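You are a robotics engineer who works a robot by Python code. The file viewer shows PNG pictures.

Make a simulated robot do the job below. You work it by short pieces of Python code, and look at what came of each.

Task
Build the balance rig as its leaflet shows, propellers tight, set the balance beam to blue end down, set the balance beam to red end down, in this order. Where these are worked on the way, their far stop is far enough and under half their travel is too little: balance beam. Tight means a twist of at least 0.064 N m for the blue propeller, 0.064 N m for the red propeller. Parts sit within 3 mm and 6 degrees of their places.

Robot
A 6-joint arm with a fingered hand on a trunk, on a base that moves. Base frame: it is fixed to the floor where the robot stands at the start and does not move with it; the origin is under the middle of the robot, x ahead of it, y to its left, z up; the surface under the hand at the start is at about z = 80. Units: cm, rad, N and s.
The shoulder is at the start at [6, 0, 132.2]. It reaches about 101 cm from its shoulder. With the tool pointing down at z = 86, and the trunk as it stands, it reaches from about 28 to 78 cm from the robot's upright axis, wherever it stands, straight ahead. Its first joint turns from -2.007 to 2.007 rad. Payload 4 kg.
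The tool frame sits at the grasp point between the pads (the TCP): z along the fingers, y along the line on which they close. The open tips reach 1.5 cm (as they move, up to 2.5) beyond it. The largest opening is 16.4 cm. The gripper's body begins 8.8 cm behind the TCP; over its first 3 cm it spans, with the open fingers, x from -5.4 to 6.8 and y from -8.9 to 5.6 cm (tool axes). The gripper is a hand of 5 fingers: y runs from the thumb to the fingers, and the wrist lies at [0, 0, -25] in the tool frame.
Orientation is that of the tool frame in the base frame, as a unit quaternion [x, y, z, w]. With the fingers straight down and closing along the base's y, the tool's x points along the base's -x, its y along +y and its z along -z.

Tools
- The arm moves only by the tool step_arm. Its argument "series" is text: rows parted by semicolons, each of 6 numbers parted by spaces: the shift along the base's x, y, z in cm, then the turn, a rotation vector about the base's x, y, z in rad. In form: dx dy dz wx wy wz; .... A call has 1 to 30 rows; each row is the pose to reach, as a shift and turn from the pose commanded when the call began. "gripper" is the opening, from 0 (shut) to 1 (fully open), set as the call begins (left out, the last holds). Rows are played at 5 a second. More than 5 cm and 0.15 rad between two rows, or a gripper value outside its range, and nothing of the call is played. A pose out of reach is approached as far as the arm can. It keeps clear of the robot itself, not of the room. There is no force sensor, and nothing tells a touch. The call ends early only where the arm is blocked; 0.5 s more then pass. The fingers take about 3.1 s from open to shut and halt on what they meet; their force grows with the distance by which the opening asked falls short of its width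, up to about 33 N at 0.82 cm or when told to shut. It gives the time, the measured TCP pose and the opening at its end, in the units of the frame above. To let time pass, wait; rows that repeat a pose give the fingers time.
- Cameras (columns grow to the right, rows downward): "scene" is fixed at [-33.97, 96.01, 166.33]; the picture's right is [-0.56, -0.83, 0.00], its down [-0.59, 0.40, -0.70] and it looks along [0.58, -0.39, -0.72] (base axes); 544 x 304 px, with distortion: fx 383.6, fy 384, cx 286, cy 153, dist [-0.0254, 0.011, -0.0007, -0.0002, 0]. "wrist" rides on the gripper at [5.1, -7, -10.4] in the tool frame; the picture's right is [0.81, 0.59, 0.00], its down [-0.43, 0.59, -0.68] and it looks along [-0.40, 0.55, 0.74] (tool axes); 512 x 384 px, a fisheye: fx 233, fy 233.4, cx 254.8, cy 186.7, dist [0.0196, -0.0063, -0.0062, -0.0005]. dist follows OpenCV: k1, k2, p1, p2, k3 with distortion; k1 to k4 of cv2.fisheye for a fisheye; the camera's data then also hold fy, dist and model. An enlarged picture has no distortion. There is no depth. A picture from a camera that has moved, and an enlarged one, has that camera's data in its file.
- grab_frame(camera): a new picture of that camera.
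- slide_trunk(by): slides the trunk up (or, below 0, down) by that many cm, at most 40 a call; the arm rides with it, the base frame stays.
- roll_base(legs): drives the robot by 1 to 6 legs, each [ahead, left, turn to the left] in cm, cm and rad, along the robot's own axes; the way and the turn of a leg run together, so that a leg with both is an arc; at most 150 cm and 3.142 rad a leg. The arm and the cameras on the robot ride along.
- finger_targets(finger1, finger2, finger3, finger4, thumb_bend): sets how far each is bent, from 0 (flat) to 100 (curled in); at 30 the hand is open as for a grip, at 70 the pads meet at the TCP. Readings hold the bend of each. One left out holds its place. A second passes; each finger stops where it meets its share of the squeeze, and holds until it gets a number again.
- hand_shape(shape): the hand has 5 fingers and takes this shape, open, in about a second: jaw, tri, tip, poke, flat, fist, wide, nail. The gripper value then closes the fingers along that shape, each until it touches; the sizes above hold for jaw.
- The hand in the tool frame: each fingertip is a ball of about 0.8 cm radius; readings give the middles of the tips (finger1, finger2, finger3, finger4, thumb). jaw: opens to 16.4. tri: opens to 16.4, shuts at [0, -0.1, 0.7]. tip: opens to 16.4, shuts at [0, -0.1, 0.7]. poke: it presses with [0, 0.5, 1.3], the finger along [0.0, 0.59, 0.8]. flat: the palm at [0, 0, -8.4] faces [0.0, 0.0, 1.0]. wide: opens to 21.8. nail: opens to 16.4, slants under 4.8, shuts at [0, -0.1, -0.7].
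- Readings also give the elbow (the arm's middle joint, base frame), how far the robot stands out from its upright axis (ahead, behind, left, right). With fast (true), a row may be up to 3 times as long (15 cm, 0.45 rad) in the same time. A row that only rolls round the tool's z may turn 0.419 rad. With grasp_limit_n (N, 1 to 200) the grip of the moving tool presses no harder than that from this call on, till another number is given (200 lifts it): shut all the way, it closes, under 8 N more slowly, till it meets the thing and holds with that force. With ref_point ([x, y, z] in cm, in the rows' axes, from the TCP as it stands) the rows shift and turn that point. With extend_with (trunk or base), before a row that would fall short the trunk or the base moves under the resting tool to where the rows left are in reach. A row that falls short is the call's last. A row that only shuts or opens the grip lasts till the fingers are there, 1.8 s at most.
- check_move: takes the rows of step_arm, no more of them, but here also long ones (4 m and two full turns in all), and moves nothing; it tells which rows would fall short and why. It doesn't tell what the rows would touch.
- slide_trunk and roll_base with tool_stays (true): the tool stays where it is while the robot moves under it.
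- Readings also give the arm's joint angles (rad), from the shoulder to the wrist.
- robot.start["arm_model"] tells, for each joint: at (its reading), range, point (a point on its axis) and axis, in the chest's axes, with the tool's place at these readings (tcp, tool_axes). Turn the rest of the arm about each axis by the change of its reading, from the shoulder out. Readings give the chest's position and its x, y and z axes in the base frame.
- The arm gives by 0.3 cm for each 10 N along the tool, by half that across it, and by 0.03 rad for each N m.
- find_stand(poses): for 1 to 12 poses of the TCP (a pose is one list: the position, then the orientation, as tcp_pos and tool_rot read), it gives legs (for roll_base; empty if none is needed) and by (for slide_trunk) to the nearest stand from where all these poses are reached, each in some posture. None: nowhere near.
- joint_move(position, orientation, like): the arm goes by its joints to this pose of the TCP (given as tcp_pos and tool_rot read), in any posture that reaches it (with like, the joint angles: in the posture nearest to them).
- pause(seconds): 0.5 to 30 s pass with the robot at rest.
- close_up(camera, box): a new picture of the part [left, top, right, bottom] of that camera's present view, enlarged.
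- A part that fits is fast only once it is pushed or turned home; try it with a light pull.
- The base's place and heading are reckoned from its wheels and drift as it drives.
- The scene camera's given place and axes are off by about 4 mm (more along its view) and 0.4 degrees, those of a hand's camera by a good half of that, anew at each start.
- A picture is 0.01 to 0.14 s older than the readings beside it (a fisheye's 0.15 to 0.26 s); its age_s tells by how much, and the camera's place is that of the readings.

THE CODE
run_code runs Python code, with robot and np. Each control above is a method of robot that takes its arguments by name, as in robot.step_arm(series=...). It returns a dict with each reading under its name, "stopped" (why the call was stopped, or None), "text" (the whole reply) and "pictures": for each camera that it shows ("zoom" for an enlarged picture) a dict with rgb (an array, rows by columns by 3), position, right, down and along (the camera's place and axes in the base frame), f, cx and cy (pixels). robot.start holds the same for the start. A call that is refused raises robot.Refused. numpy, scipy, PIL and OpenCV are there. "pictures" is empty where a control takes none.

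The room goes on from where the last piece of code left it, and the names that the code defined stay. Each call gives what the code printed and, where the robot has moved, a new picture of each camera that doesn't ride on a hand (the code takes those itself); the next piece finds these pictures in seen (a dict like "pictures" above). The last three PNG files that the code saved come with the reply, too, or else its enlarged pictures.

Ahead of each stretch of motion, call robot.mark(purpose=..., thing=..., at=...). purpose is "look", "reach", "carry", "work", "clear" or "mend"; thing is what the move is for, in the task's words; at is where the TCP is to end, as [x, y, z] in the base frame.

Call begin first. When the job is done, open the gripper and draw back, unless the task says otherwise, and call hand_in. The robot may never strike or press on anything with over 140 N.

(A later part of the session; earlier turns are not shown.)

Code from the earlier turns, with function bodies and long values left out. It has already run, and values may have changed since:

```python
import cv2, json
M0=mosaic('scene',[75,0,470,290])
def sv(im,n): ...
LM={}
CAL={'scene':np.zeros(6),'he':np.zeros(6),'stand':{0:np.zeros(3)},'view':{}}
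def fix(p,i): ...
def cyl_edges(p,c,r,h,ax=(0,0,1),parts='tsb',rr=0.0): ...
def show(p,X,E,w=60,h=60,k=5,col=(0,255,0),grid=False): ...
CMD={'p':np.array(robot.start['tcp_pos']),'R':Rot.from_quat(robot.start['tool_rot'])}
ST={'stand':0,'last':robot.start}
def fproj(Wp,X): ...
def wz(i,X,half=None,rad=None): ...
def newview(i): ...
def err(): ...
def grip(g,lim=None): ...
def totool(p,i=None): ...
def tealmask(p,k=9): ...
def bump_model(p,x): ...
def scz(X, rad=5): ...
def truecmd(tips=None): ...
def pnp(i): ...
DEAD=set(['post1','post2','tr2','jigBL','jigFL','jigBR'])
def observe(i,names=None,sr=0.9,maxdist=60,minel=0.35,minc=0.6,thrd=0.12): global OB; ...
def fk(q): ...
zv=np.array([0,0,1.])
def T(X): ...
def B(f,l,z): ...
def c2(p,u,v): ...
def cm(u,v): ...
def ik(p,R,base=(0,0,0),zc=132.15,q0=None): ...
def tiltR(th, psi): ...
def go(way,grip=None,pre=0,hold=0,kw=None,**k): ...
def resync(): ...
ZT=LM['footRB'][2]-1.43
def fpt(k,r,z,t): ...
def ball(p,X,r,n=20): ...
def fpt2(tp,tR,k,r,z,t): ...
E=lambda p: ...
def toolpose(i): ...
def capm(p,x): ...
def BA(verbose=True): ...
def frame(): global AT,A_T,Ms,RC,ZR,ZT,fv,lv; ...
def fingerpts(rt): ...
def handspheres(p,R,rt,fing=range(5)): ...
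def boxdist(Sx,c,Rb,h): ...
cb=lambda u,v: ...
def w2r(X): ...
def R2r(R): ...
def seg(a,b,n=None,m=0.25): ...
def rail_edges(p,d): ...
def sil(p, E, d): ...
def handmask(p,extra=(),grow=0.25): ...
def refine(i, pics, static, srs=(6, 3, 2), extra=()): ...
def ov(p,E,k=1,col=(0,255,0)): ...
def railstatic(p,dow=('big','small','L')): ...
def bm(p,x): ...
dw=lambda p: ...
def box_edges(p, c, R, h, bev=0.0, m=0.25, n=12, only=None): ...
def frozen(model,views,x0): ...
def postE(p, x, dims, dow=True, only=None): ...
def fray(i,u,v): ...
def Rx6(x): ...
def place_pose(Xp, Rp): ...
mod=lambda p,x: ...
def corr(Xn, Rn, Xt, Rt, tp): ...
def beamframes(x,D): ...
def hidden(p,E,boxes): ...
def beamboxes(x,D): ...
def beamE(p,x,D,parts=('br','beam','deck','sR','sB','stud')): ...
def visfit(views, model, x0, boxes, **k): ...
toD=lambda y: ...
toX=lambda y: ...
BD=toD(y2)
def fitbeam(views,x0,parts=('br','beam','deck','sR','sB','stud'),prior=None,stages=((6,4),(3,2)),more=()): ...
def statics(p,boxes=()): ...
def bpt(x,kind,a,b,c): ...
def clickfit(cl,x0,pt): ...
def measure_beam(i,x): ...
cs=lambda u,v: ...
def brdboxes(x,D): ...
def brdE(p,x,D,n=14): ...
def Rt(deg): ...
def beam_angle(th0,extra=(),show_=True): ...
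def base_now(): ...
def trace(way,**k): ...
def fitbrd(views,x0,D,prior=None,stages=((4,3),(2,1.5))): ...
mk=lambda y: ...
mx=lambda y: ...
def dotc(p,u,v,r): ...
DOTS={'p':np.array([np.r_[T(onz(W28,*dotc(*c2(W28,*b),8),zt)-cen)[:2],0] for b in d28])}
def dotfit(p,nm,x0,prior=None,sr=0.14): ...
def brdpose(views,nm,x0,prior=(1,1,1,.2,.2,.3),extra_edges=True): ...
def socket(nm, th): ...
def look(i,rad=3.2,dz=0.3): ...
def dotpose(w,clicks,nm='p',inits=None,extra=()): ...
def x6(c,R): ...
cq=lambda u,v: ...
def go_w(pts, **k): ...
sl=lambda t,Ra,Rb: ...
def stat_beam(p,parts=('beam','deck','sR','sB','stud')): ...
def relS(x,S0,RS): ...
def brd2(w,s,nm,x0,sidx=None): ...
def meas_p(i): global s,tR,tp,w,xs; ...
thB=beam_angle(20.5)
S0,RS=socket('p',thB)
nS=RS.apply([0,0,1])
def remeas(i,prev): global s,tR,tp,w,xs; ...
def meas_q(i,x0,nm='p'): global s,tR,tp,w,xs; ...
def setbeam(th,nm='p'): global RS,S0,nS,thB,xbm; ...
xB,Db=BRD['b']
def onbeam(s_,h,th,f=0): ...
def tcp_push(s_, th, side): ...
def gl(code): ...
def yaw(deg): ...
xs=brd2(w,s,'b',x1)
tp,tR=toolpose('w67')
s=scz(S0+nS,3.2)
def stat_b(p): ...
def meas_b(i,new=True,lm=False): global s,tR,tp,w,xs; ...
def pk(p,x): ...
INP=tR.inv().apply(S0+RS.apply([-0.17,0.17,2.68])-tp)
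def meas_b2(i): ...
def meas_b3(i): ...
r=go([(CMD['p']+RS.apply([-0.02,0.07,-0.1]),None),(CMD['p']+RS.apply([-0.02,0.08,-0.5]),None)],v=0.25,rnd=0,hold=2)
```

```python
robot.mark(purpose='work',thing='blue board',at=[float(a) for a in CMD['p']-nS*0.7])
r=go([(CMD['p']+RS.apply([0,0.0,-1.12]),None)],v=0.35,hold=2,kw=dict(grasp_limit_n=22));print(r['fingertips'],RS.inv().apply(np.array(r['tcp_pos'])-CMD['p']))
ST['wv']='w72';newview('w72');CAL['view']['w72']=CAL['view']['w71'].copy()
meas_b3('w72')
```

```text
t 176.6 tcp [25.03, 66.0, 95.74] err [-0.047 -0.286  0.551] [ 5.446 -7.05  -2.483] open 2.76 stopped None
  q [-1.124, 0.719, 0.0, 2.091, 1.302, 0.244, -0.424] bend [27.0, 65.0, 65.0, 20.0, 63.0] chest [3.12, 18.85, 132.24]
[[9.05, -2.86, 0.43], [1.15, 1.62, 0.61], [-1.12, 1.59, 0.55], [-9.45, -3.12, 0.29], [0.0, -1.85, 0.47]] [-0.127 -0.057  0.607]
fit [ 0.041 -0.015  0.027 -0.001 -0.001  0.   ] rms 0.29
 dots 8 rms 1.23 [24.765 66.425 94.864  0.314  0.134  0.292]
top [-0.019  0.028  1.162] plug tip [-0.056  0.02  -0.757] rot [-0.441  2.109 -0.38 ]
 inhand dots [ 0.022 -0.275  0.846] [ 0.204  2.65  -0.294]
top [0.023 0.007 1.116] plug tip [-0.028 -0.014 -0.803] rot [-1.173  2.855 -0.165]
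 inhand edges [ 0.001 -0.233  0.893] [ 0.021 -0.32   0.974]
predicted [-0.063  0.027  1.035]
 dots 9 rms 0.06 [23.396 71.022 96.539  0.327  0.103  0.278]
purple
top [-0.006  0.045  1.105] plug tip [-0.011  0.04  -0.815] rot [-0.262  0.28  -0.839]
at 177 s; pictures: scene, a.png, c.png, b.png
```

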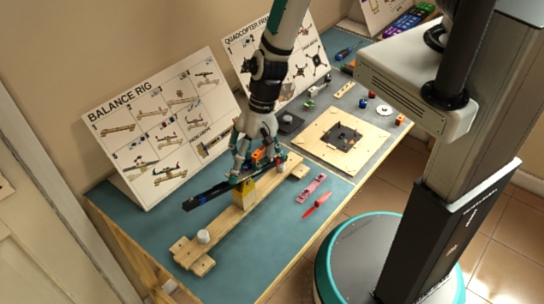

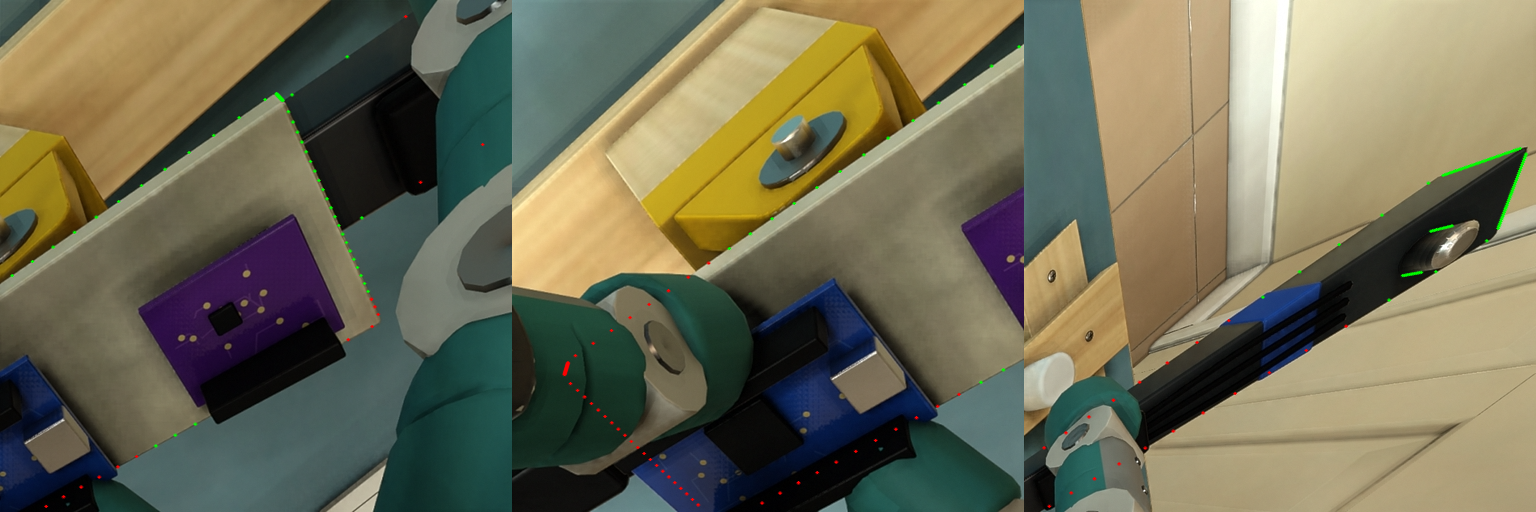

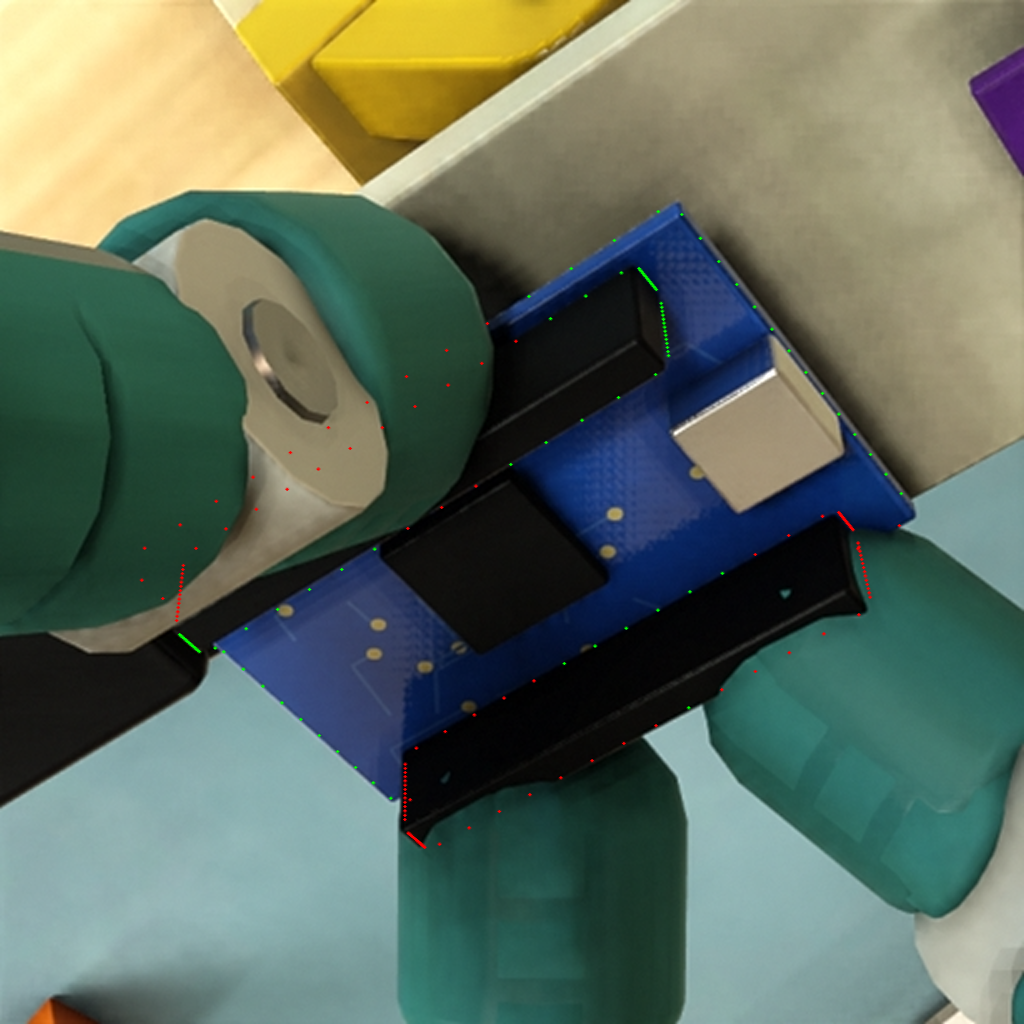

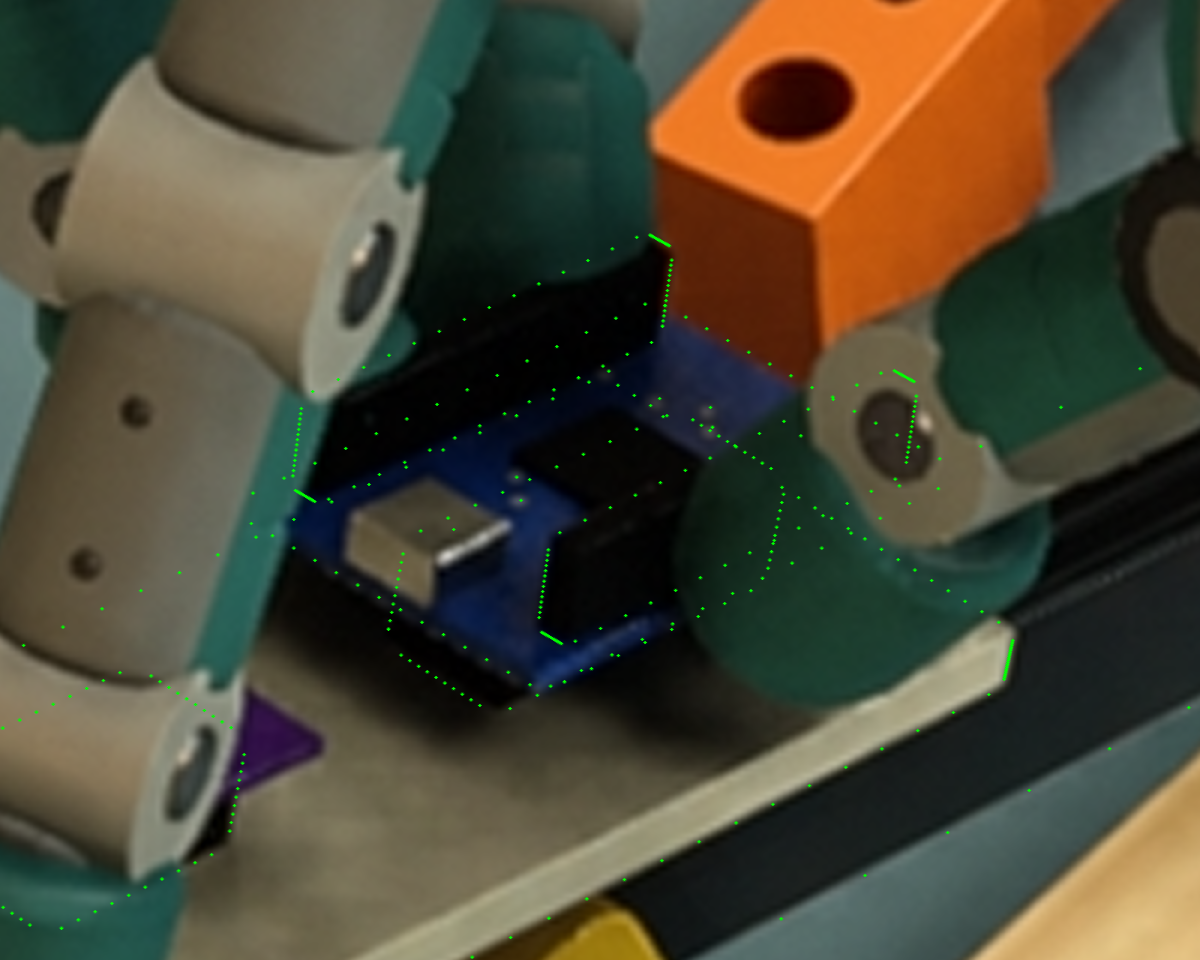

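```python
r=go([(CMD['p']+RS.apply([0.03,0.0,-0.3]),None)],nmin=2,hold=2);print(r['fingertips'],RS.inv().apply(np.array(r['tcp_pos'])-CMD['p']))
ST['wv']='w73';newview('w73');CAL['view']['w73']=CAL['view']['w72'].copy()
meas_b3('w73')
```

```text
t 177.5 tcp [25.09, 66.11, 95.68] err [ 0.014 -0.282  0.773] [ 6.538 -4.988 -5.04 ] open 2.89 stopped None
  q [-1.124, 0.724, 0.0, 2.086, 1.302, 0.246, -0.426] bend [27.0, 65.0, 65.0, 20.0, 63.0] chest [3.05, 18.89, 132.1]
[[9.05, -2.86, 0.43], [1.06, 1.6, 0.54], [-1.03, 1.62, 0.53], [-9.45, -3.12, 0.29], [-0.07, -1.97, 0.58]] [-0.068  0.005  0.821]
fit [ 0.007  0.039  0.003  0.     0.    -0.   ] rms 0.31
 dots 8 rms 1.12 [24.741 66.42  94.877  0.32   0.115  0.287]
top [-0.043  0.035  1.174] plug tip [-0.061  0.027 -0.746] rot [-0.418  1.009 -0.434]
 inhand dots [ 0.022 -0.308  0.735] [ 0.226  1.597 -0.364]
top [ 0.019 -0.011  1.074] plug tip [-0.023 -0.036 -0.845] rot [-1.423  2.372 -0.337]
 inhand edges [-0.024 -0.246  0.835] [ 0.021 -0.32   0.974]
predicted [-0.055  0.034  0.935]
 dots 9 rms 0.06 [23.393 71.018 96.548  0.325  0.104  0.277]
purple
top [-0.011  0.045  1.114] plug tip [-0.017  0.039 -0.806] rot [-0.343  0.329 -0.892]
at 178 s; pictures: scene, a.png, c.png, b.png
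```

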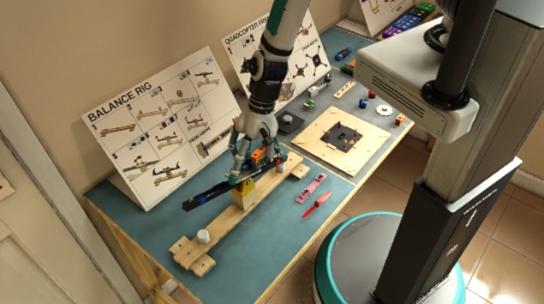

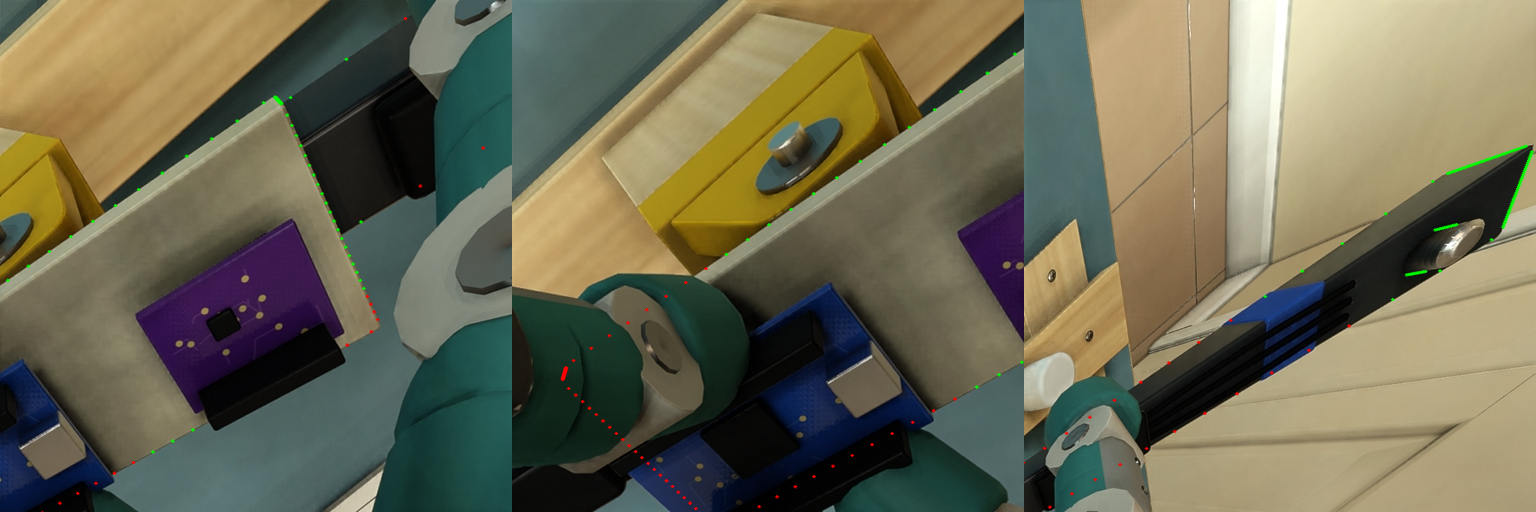

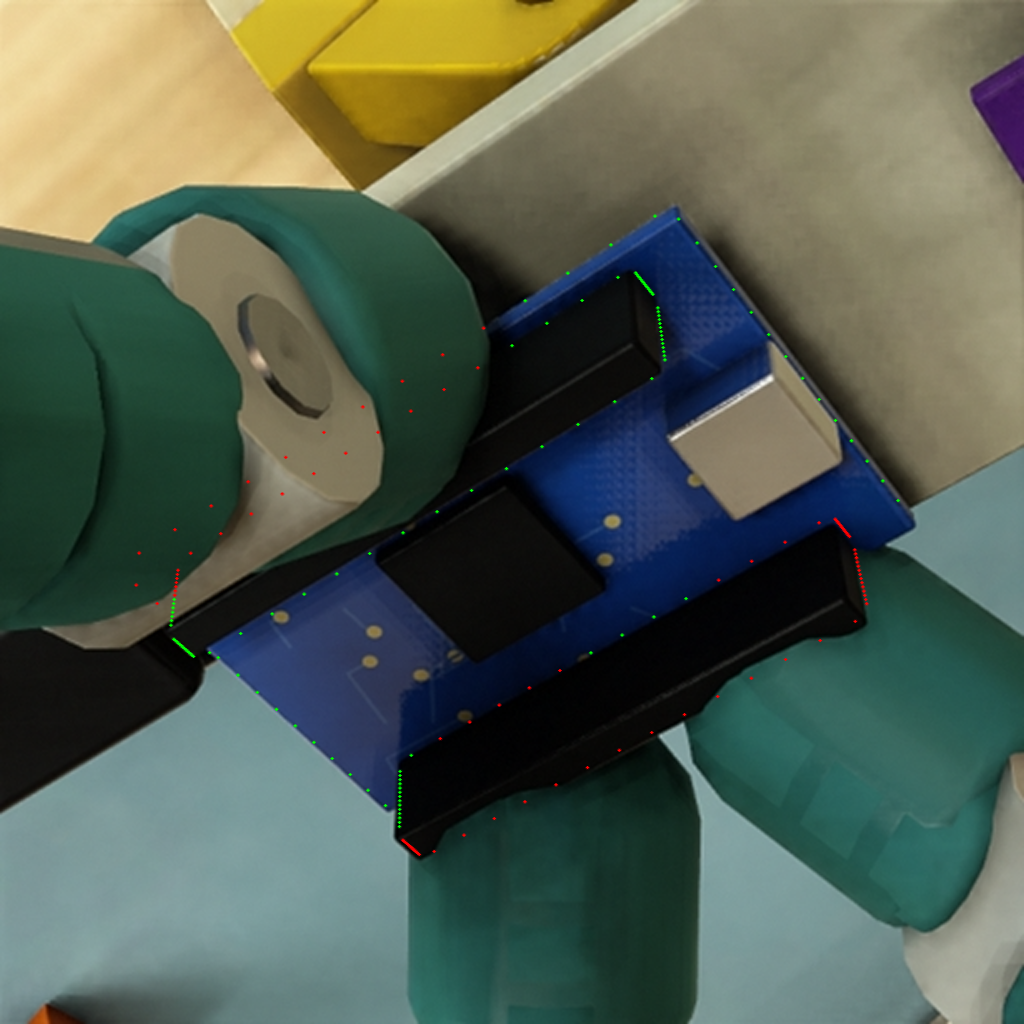

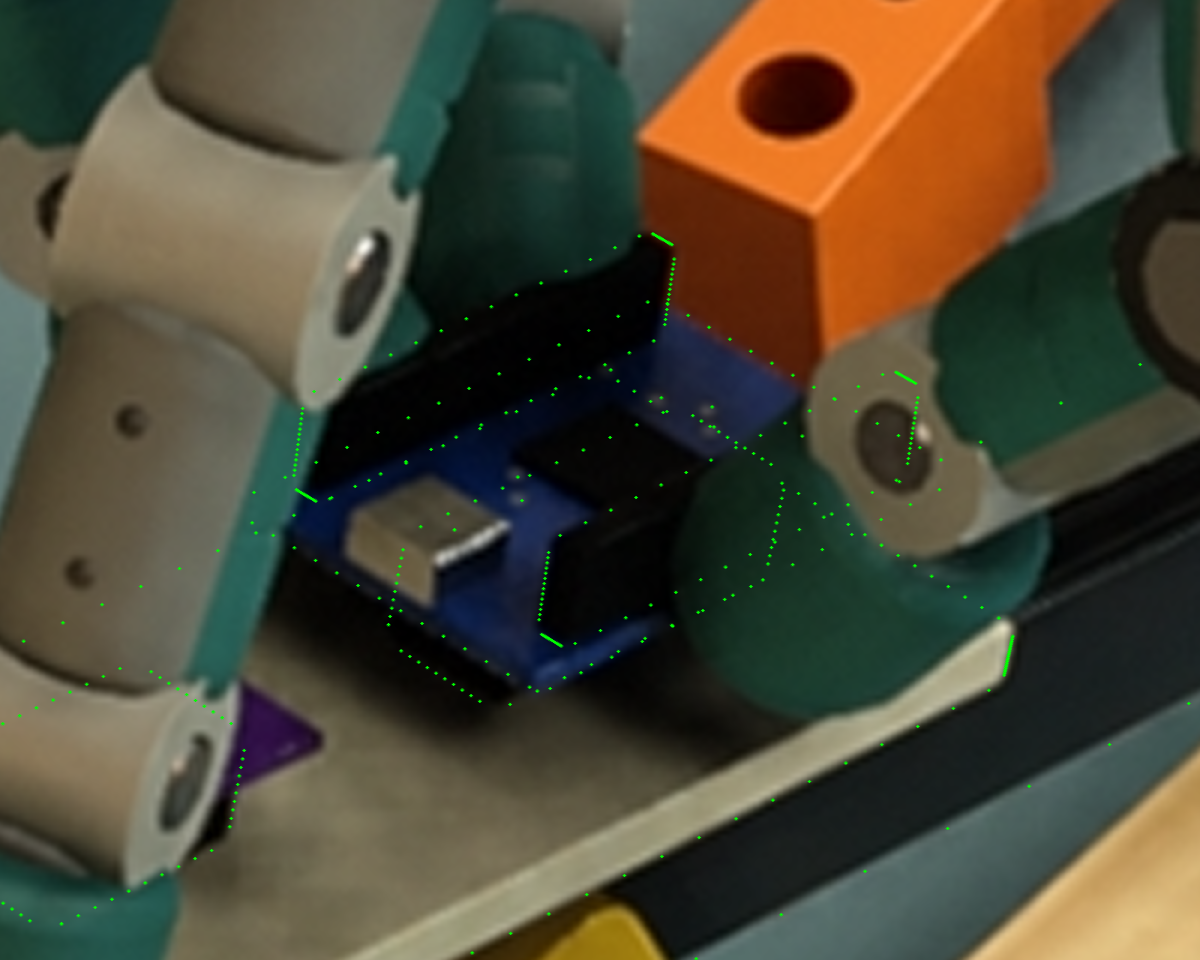

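```python
robot.mark(purpose='clear',thing='blue board',at=[float(a) for a in CMD['p']+nS*3.8])
r=go([(CMD['p']+RS.apply([0,-0.02,0.72]),None)],v=0.3)
r=go([(CMD['p']+RS.apply([0,0.0,3.0]),None)],grip=0.23,pre=3,v=1.3,hold=2);print(r['fingertips'])
ST['wv']='w74';newview('w74');CAL['view']['w74']=CAL['view']['w70'].copy();setbeam(beam_angle(-19.8,show_=False),'b')
tp,tR=toolpose('w74');INP=tR.inv().apply(S0+nS*1.1-tp);INR=tR.inv()*RS
meas_b3('w74')
```

```text
t 178.6 tcp [25.1, 66.08, 95.66] err [-0.052 -0.06   0.083] [ 3.466 -3.117 -1.714] open 2.87 stopped None
  q [-1.121, 0.717, 0.0, 2.091, 1.288, 0.248, -0.415] bend [27.0, 65.0, 65.0, 20.0, 63.0] chest [3.03, 19.05, 132.17]
t 181.4 tcp [25.61, 65.17, 98.48] err [0.164 0.008 0.082] [ 3.466 -3.117 -1.714] open 3.82 stopped None
  q [-1.107, 0.635, 0.0, 2.135, 1.147, 0.265, -0.281] bend [0.0, 61.0, 61.0, 8.0, 60.0] chest [3.24, 19.1, 132.13]
[[11.14, -3.73, -0.94], [1.69, 2.11, 0.64], [-1.65, 2.06, 0.64], [-10.94, -3.53, -0.75], [-0.07, -2.7, 0.59]]
beam angle -19.82256994756049
fit [ 0.011  0.009  0.065  0.    -0.001 -0.001] rms 0.31
 dots 6 rms 1.39 [24.732 66.4   94.953  0.33   0.1    0.286]
top [-0.057  0.041  1.248] plug tip [-0.058  0.04  -0.672] rot [-0.059  0.058 -0.35 ]
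 inhand dots [-0.146 -0.529  3.609] [-0.062  0.105 -0.317]
top [ 0.023 -0.016  1.076] plug tip [ 0.026 -0.017 -0.844] rot [-0.026 -0.186 -0.4  ]
 inhand edges [-0.203 -0.448  3.781] [-0.162 -0.45   3.693]
predicted [0.021 0.024 1.165]
 dots 9 rms 0.07 [23.384 70.996 96.616  0.326  0.105  0.279]
purple
top [-0.026  0.047  1.188] plug tip [-0.032  0.043 -0.732] rot [-0.212  0.364 -0.784]
at 181 s; pictures: scene, a.png, c.png, b.png
```

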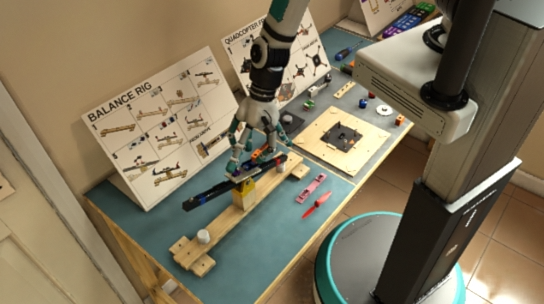

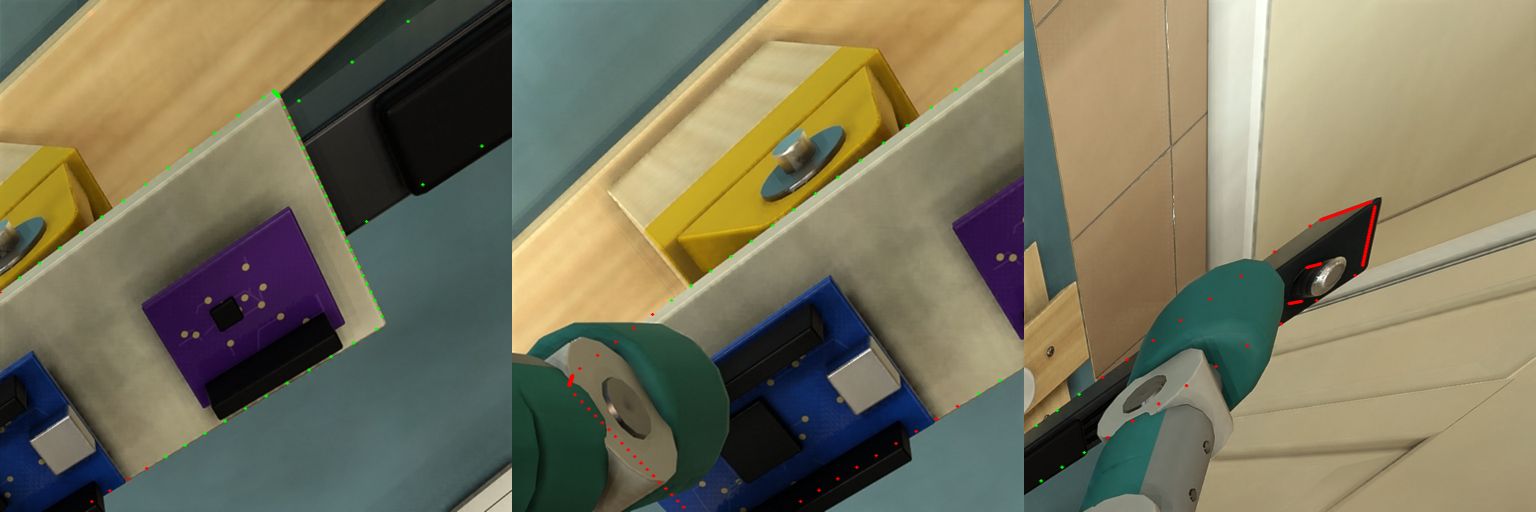

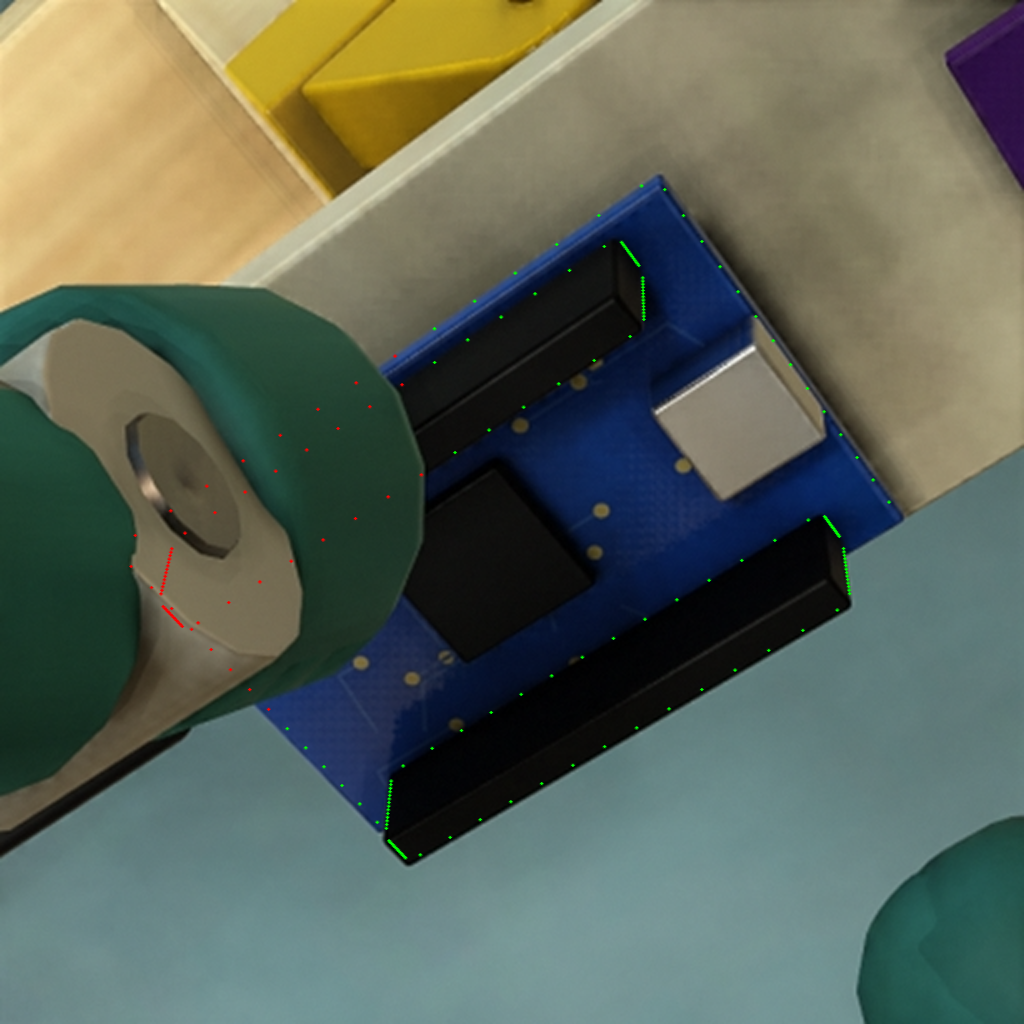

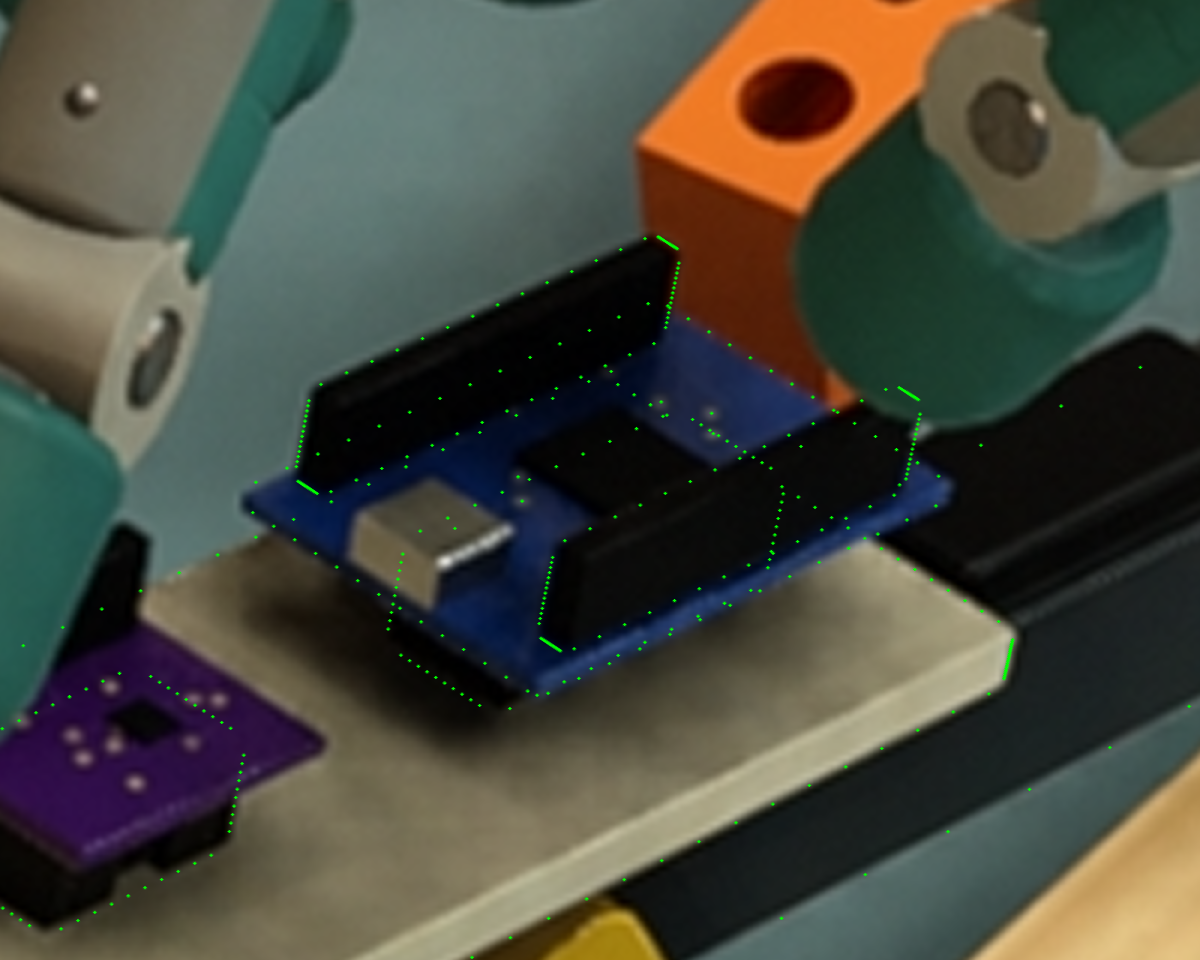

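```python
cm=B(41.4,-2,ZT+1.3)
s=scz(cm,7);sv(cv2.resize(s['rgb'],None,fx=2.5,fy=2.5,interpolation=cv2.INTER_CUBIC),'a.png')
w=wz('w74',cm,rad=9);sv(cv2.resize(w['rgb'],None,fx=2,fy=2,interpolation=cv2.INTER_CUBIC),'b.png')
s3=scz(B(38,-8,ZT),22);sv(cv2.resize(s3['rgb'],None,fx=2.5,fy=2.5,interpolation=cv2.INTER_CUBIC),'c.png')
print([ (k,T(v).round(1)) for k,v in LM.items() if k not in DEAD])
```

```text
[('footRB', array([47.1, 40.1, 81.5])), ('oh1', array([52.8, 43.1, 82.8])), ('oh2', array([52.6, 44.7, 82.8])), ('bp1', array([52.1, 28.8, 81.6])), ('jsB', array([47.3, 20.2, 80.9])), ('bp2', array([52.1, 22.5, 81.6])), ('gs', array([ 48.6, -17.6,  80.8])), ('op1', array([ 55.8, -17.8,  81.6])), ('op2', array([ 56.2, -21.4,  81.6])), ('op3', array([ 55.1, -24.6,  81.6])), ('footLF', array([38.5, 79.1, 81.5])), ('railL', array([42.8, 79.6, 82.9])), ('footLB', array([47.1, 79.1, 81.5])), ('wa', array([58.6,  7.5, 82.7])), ('jsF', array([27.3, 20.1, 80.9])), ('gR', array([ 27.8, -32. ,  81.8])), ('gY', array([ 35.3, -27.4,  81.8])), ('gB', array([ 27.8, -22.4,  81.8])), ('gW', array([33.3, -1.3, 81.8])), ('gs2', array([ 42.1, -37.3,  80.8])), ('gs3', array([ 42.1, -17.7,  80.8])), ('footRF', array([38.5, 40.1, 81.5])), ('railR', array([42.8, 39.6, 82.9])), ('jsL', array([37.3, 30.2, 80.9])), ('jsR', array([37.3, 10.1, 80.9])), ('op4', array([ 55.8, -36.2,  81.6])), ('op5', array([ 55.3, -30.8,  81.6])), ('ps', array([ 49.6, -44.1,  81.2]))]
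at 181 s; pictures: a.png, b.png, c.png
```

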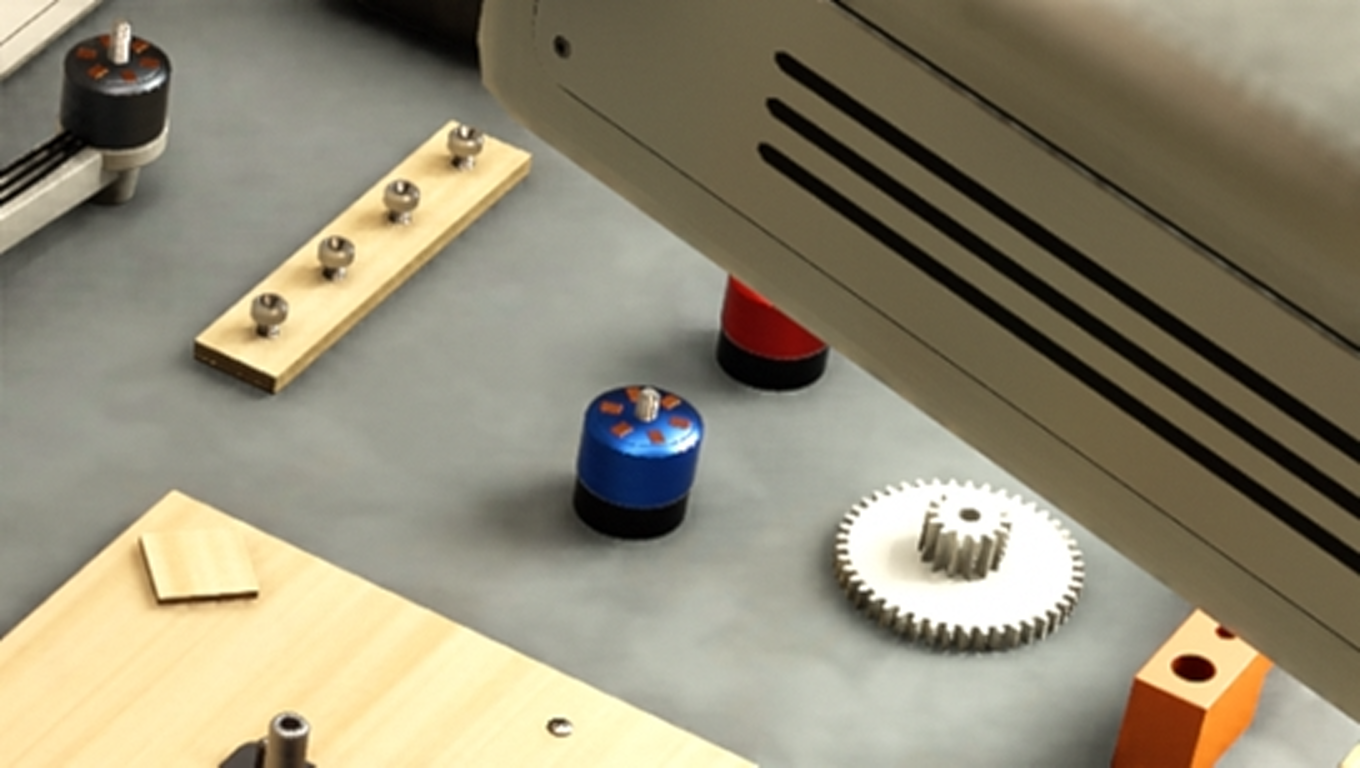

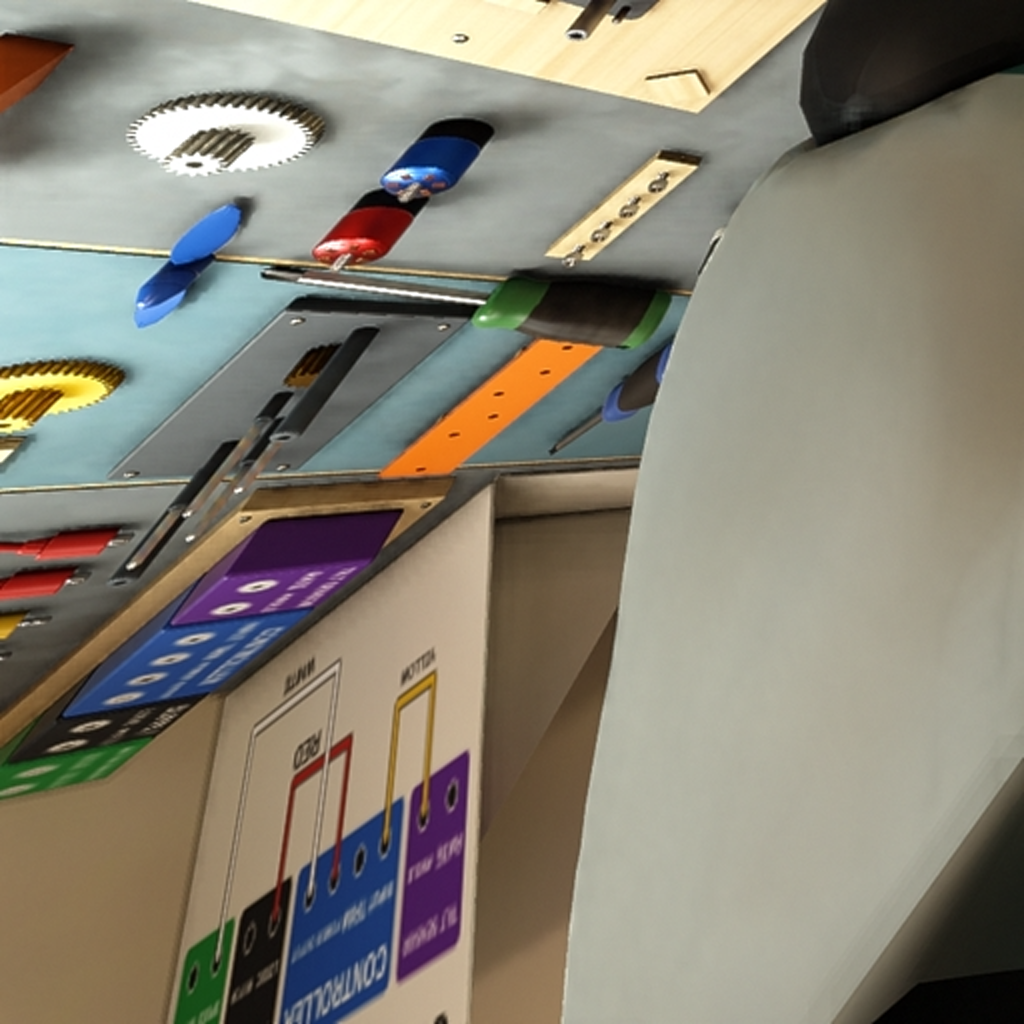

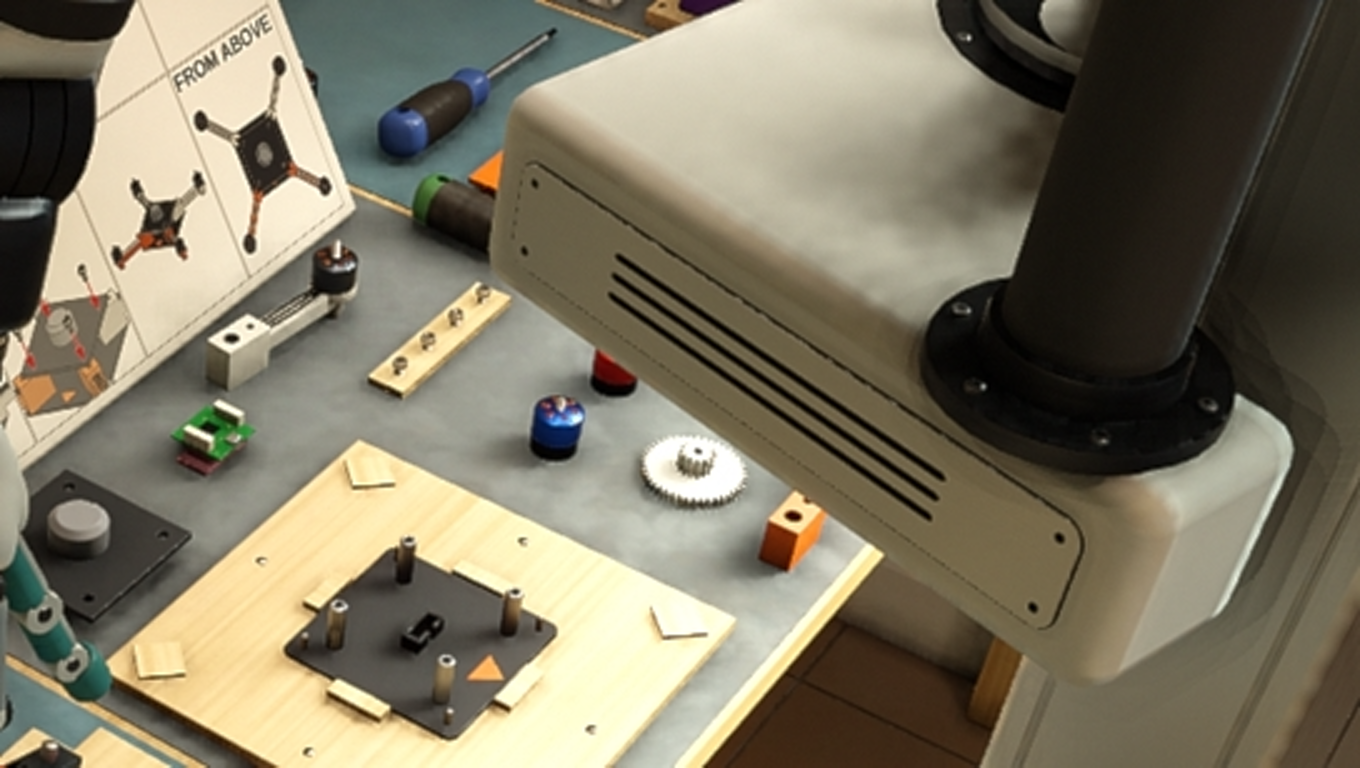

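```python
Ms=fix(M0,'S')
MD=dict(r1=1.3,h1=1.0,r2=1.38,h2=2.9,rs=0.25,h3=3.9)
def motE(p,c,n,D,parts=('base','bell','shaft')):
    E=[];c=np.asarray(c,float)
    if 'base' in parts: E+=cyl_edges(p,c,D['r1'],D['h1'],n,parts='sb')
    if 'bell' in parts: E+=cyl_edges(p,c+n*D['h1'],D['r2'],D['h2']-D['h1']-0.25,n,parts='sb')
    if 'shaft' in parts: E+=cyl_edges(p,c+n*(D['h2']+0.1),D['rs'],D['h3']-D['h2']-0.2,n,parts='s')
    return E
mb=B(41.2,1.7,ZT);mr=B(41.6,-5.7,ZT)
sv(np.hstack([show(Ms,c+[0,0,1.5],motE(Ms,c,zv,MD),w=50,h=50,k=8) for c in(mb,mr)]),'a.png')
w=wz('w74',cm,rad=5);sv(ov(w,motE(w,mb,zv,MD)+motE(w,mr,zv,MD),2),'b.png')
z1=robot.close_up(camera='scene',box=[110,130,230,200])['pictures']['zoom'];sv(cv2.resize(z1['rgb'],None,fx=3,fy=3,interpolation=cv2.INTER_CUBIC),'c.png')
```

```text
at 181 s; pictures: a.png, b.png, c.png
```

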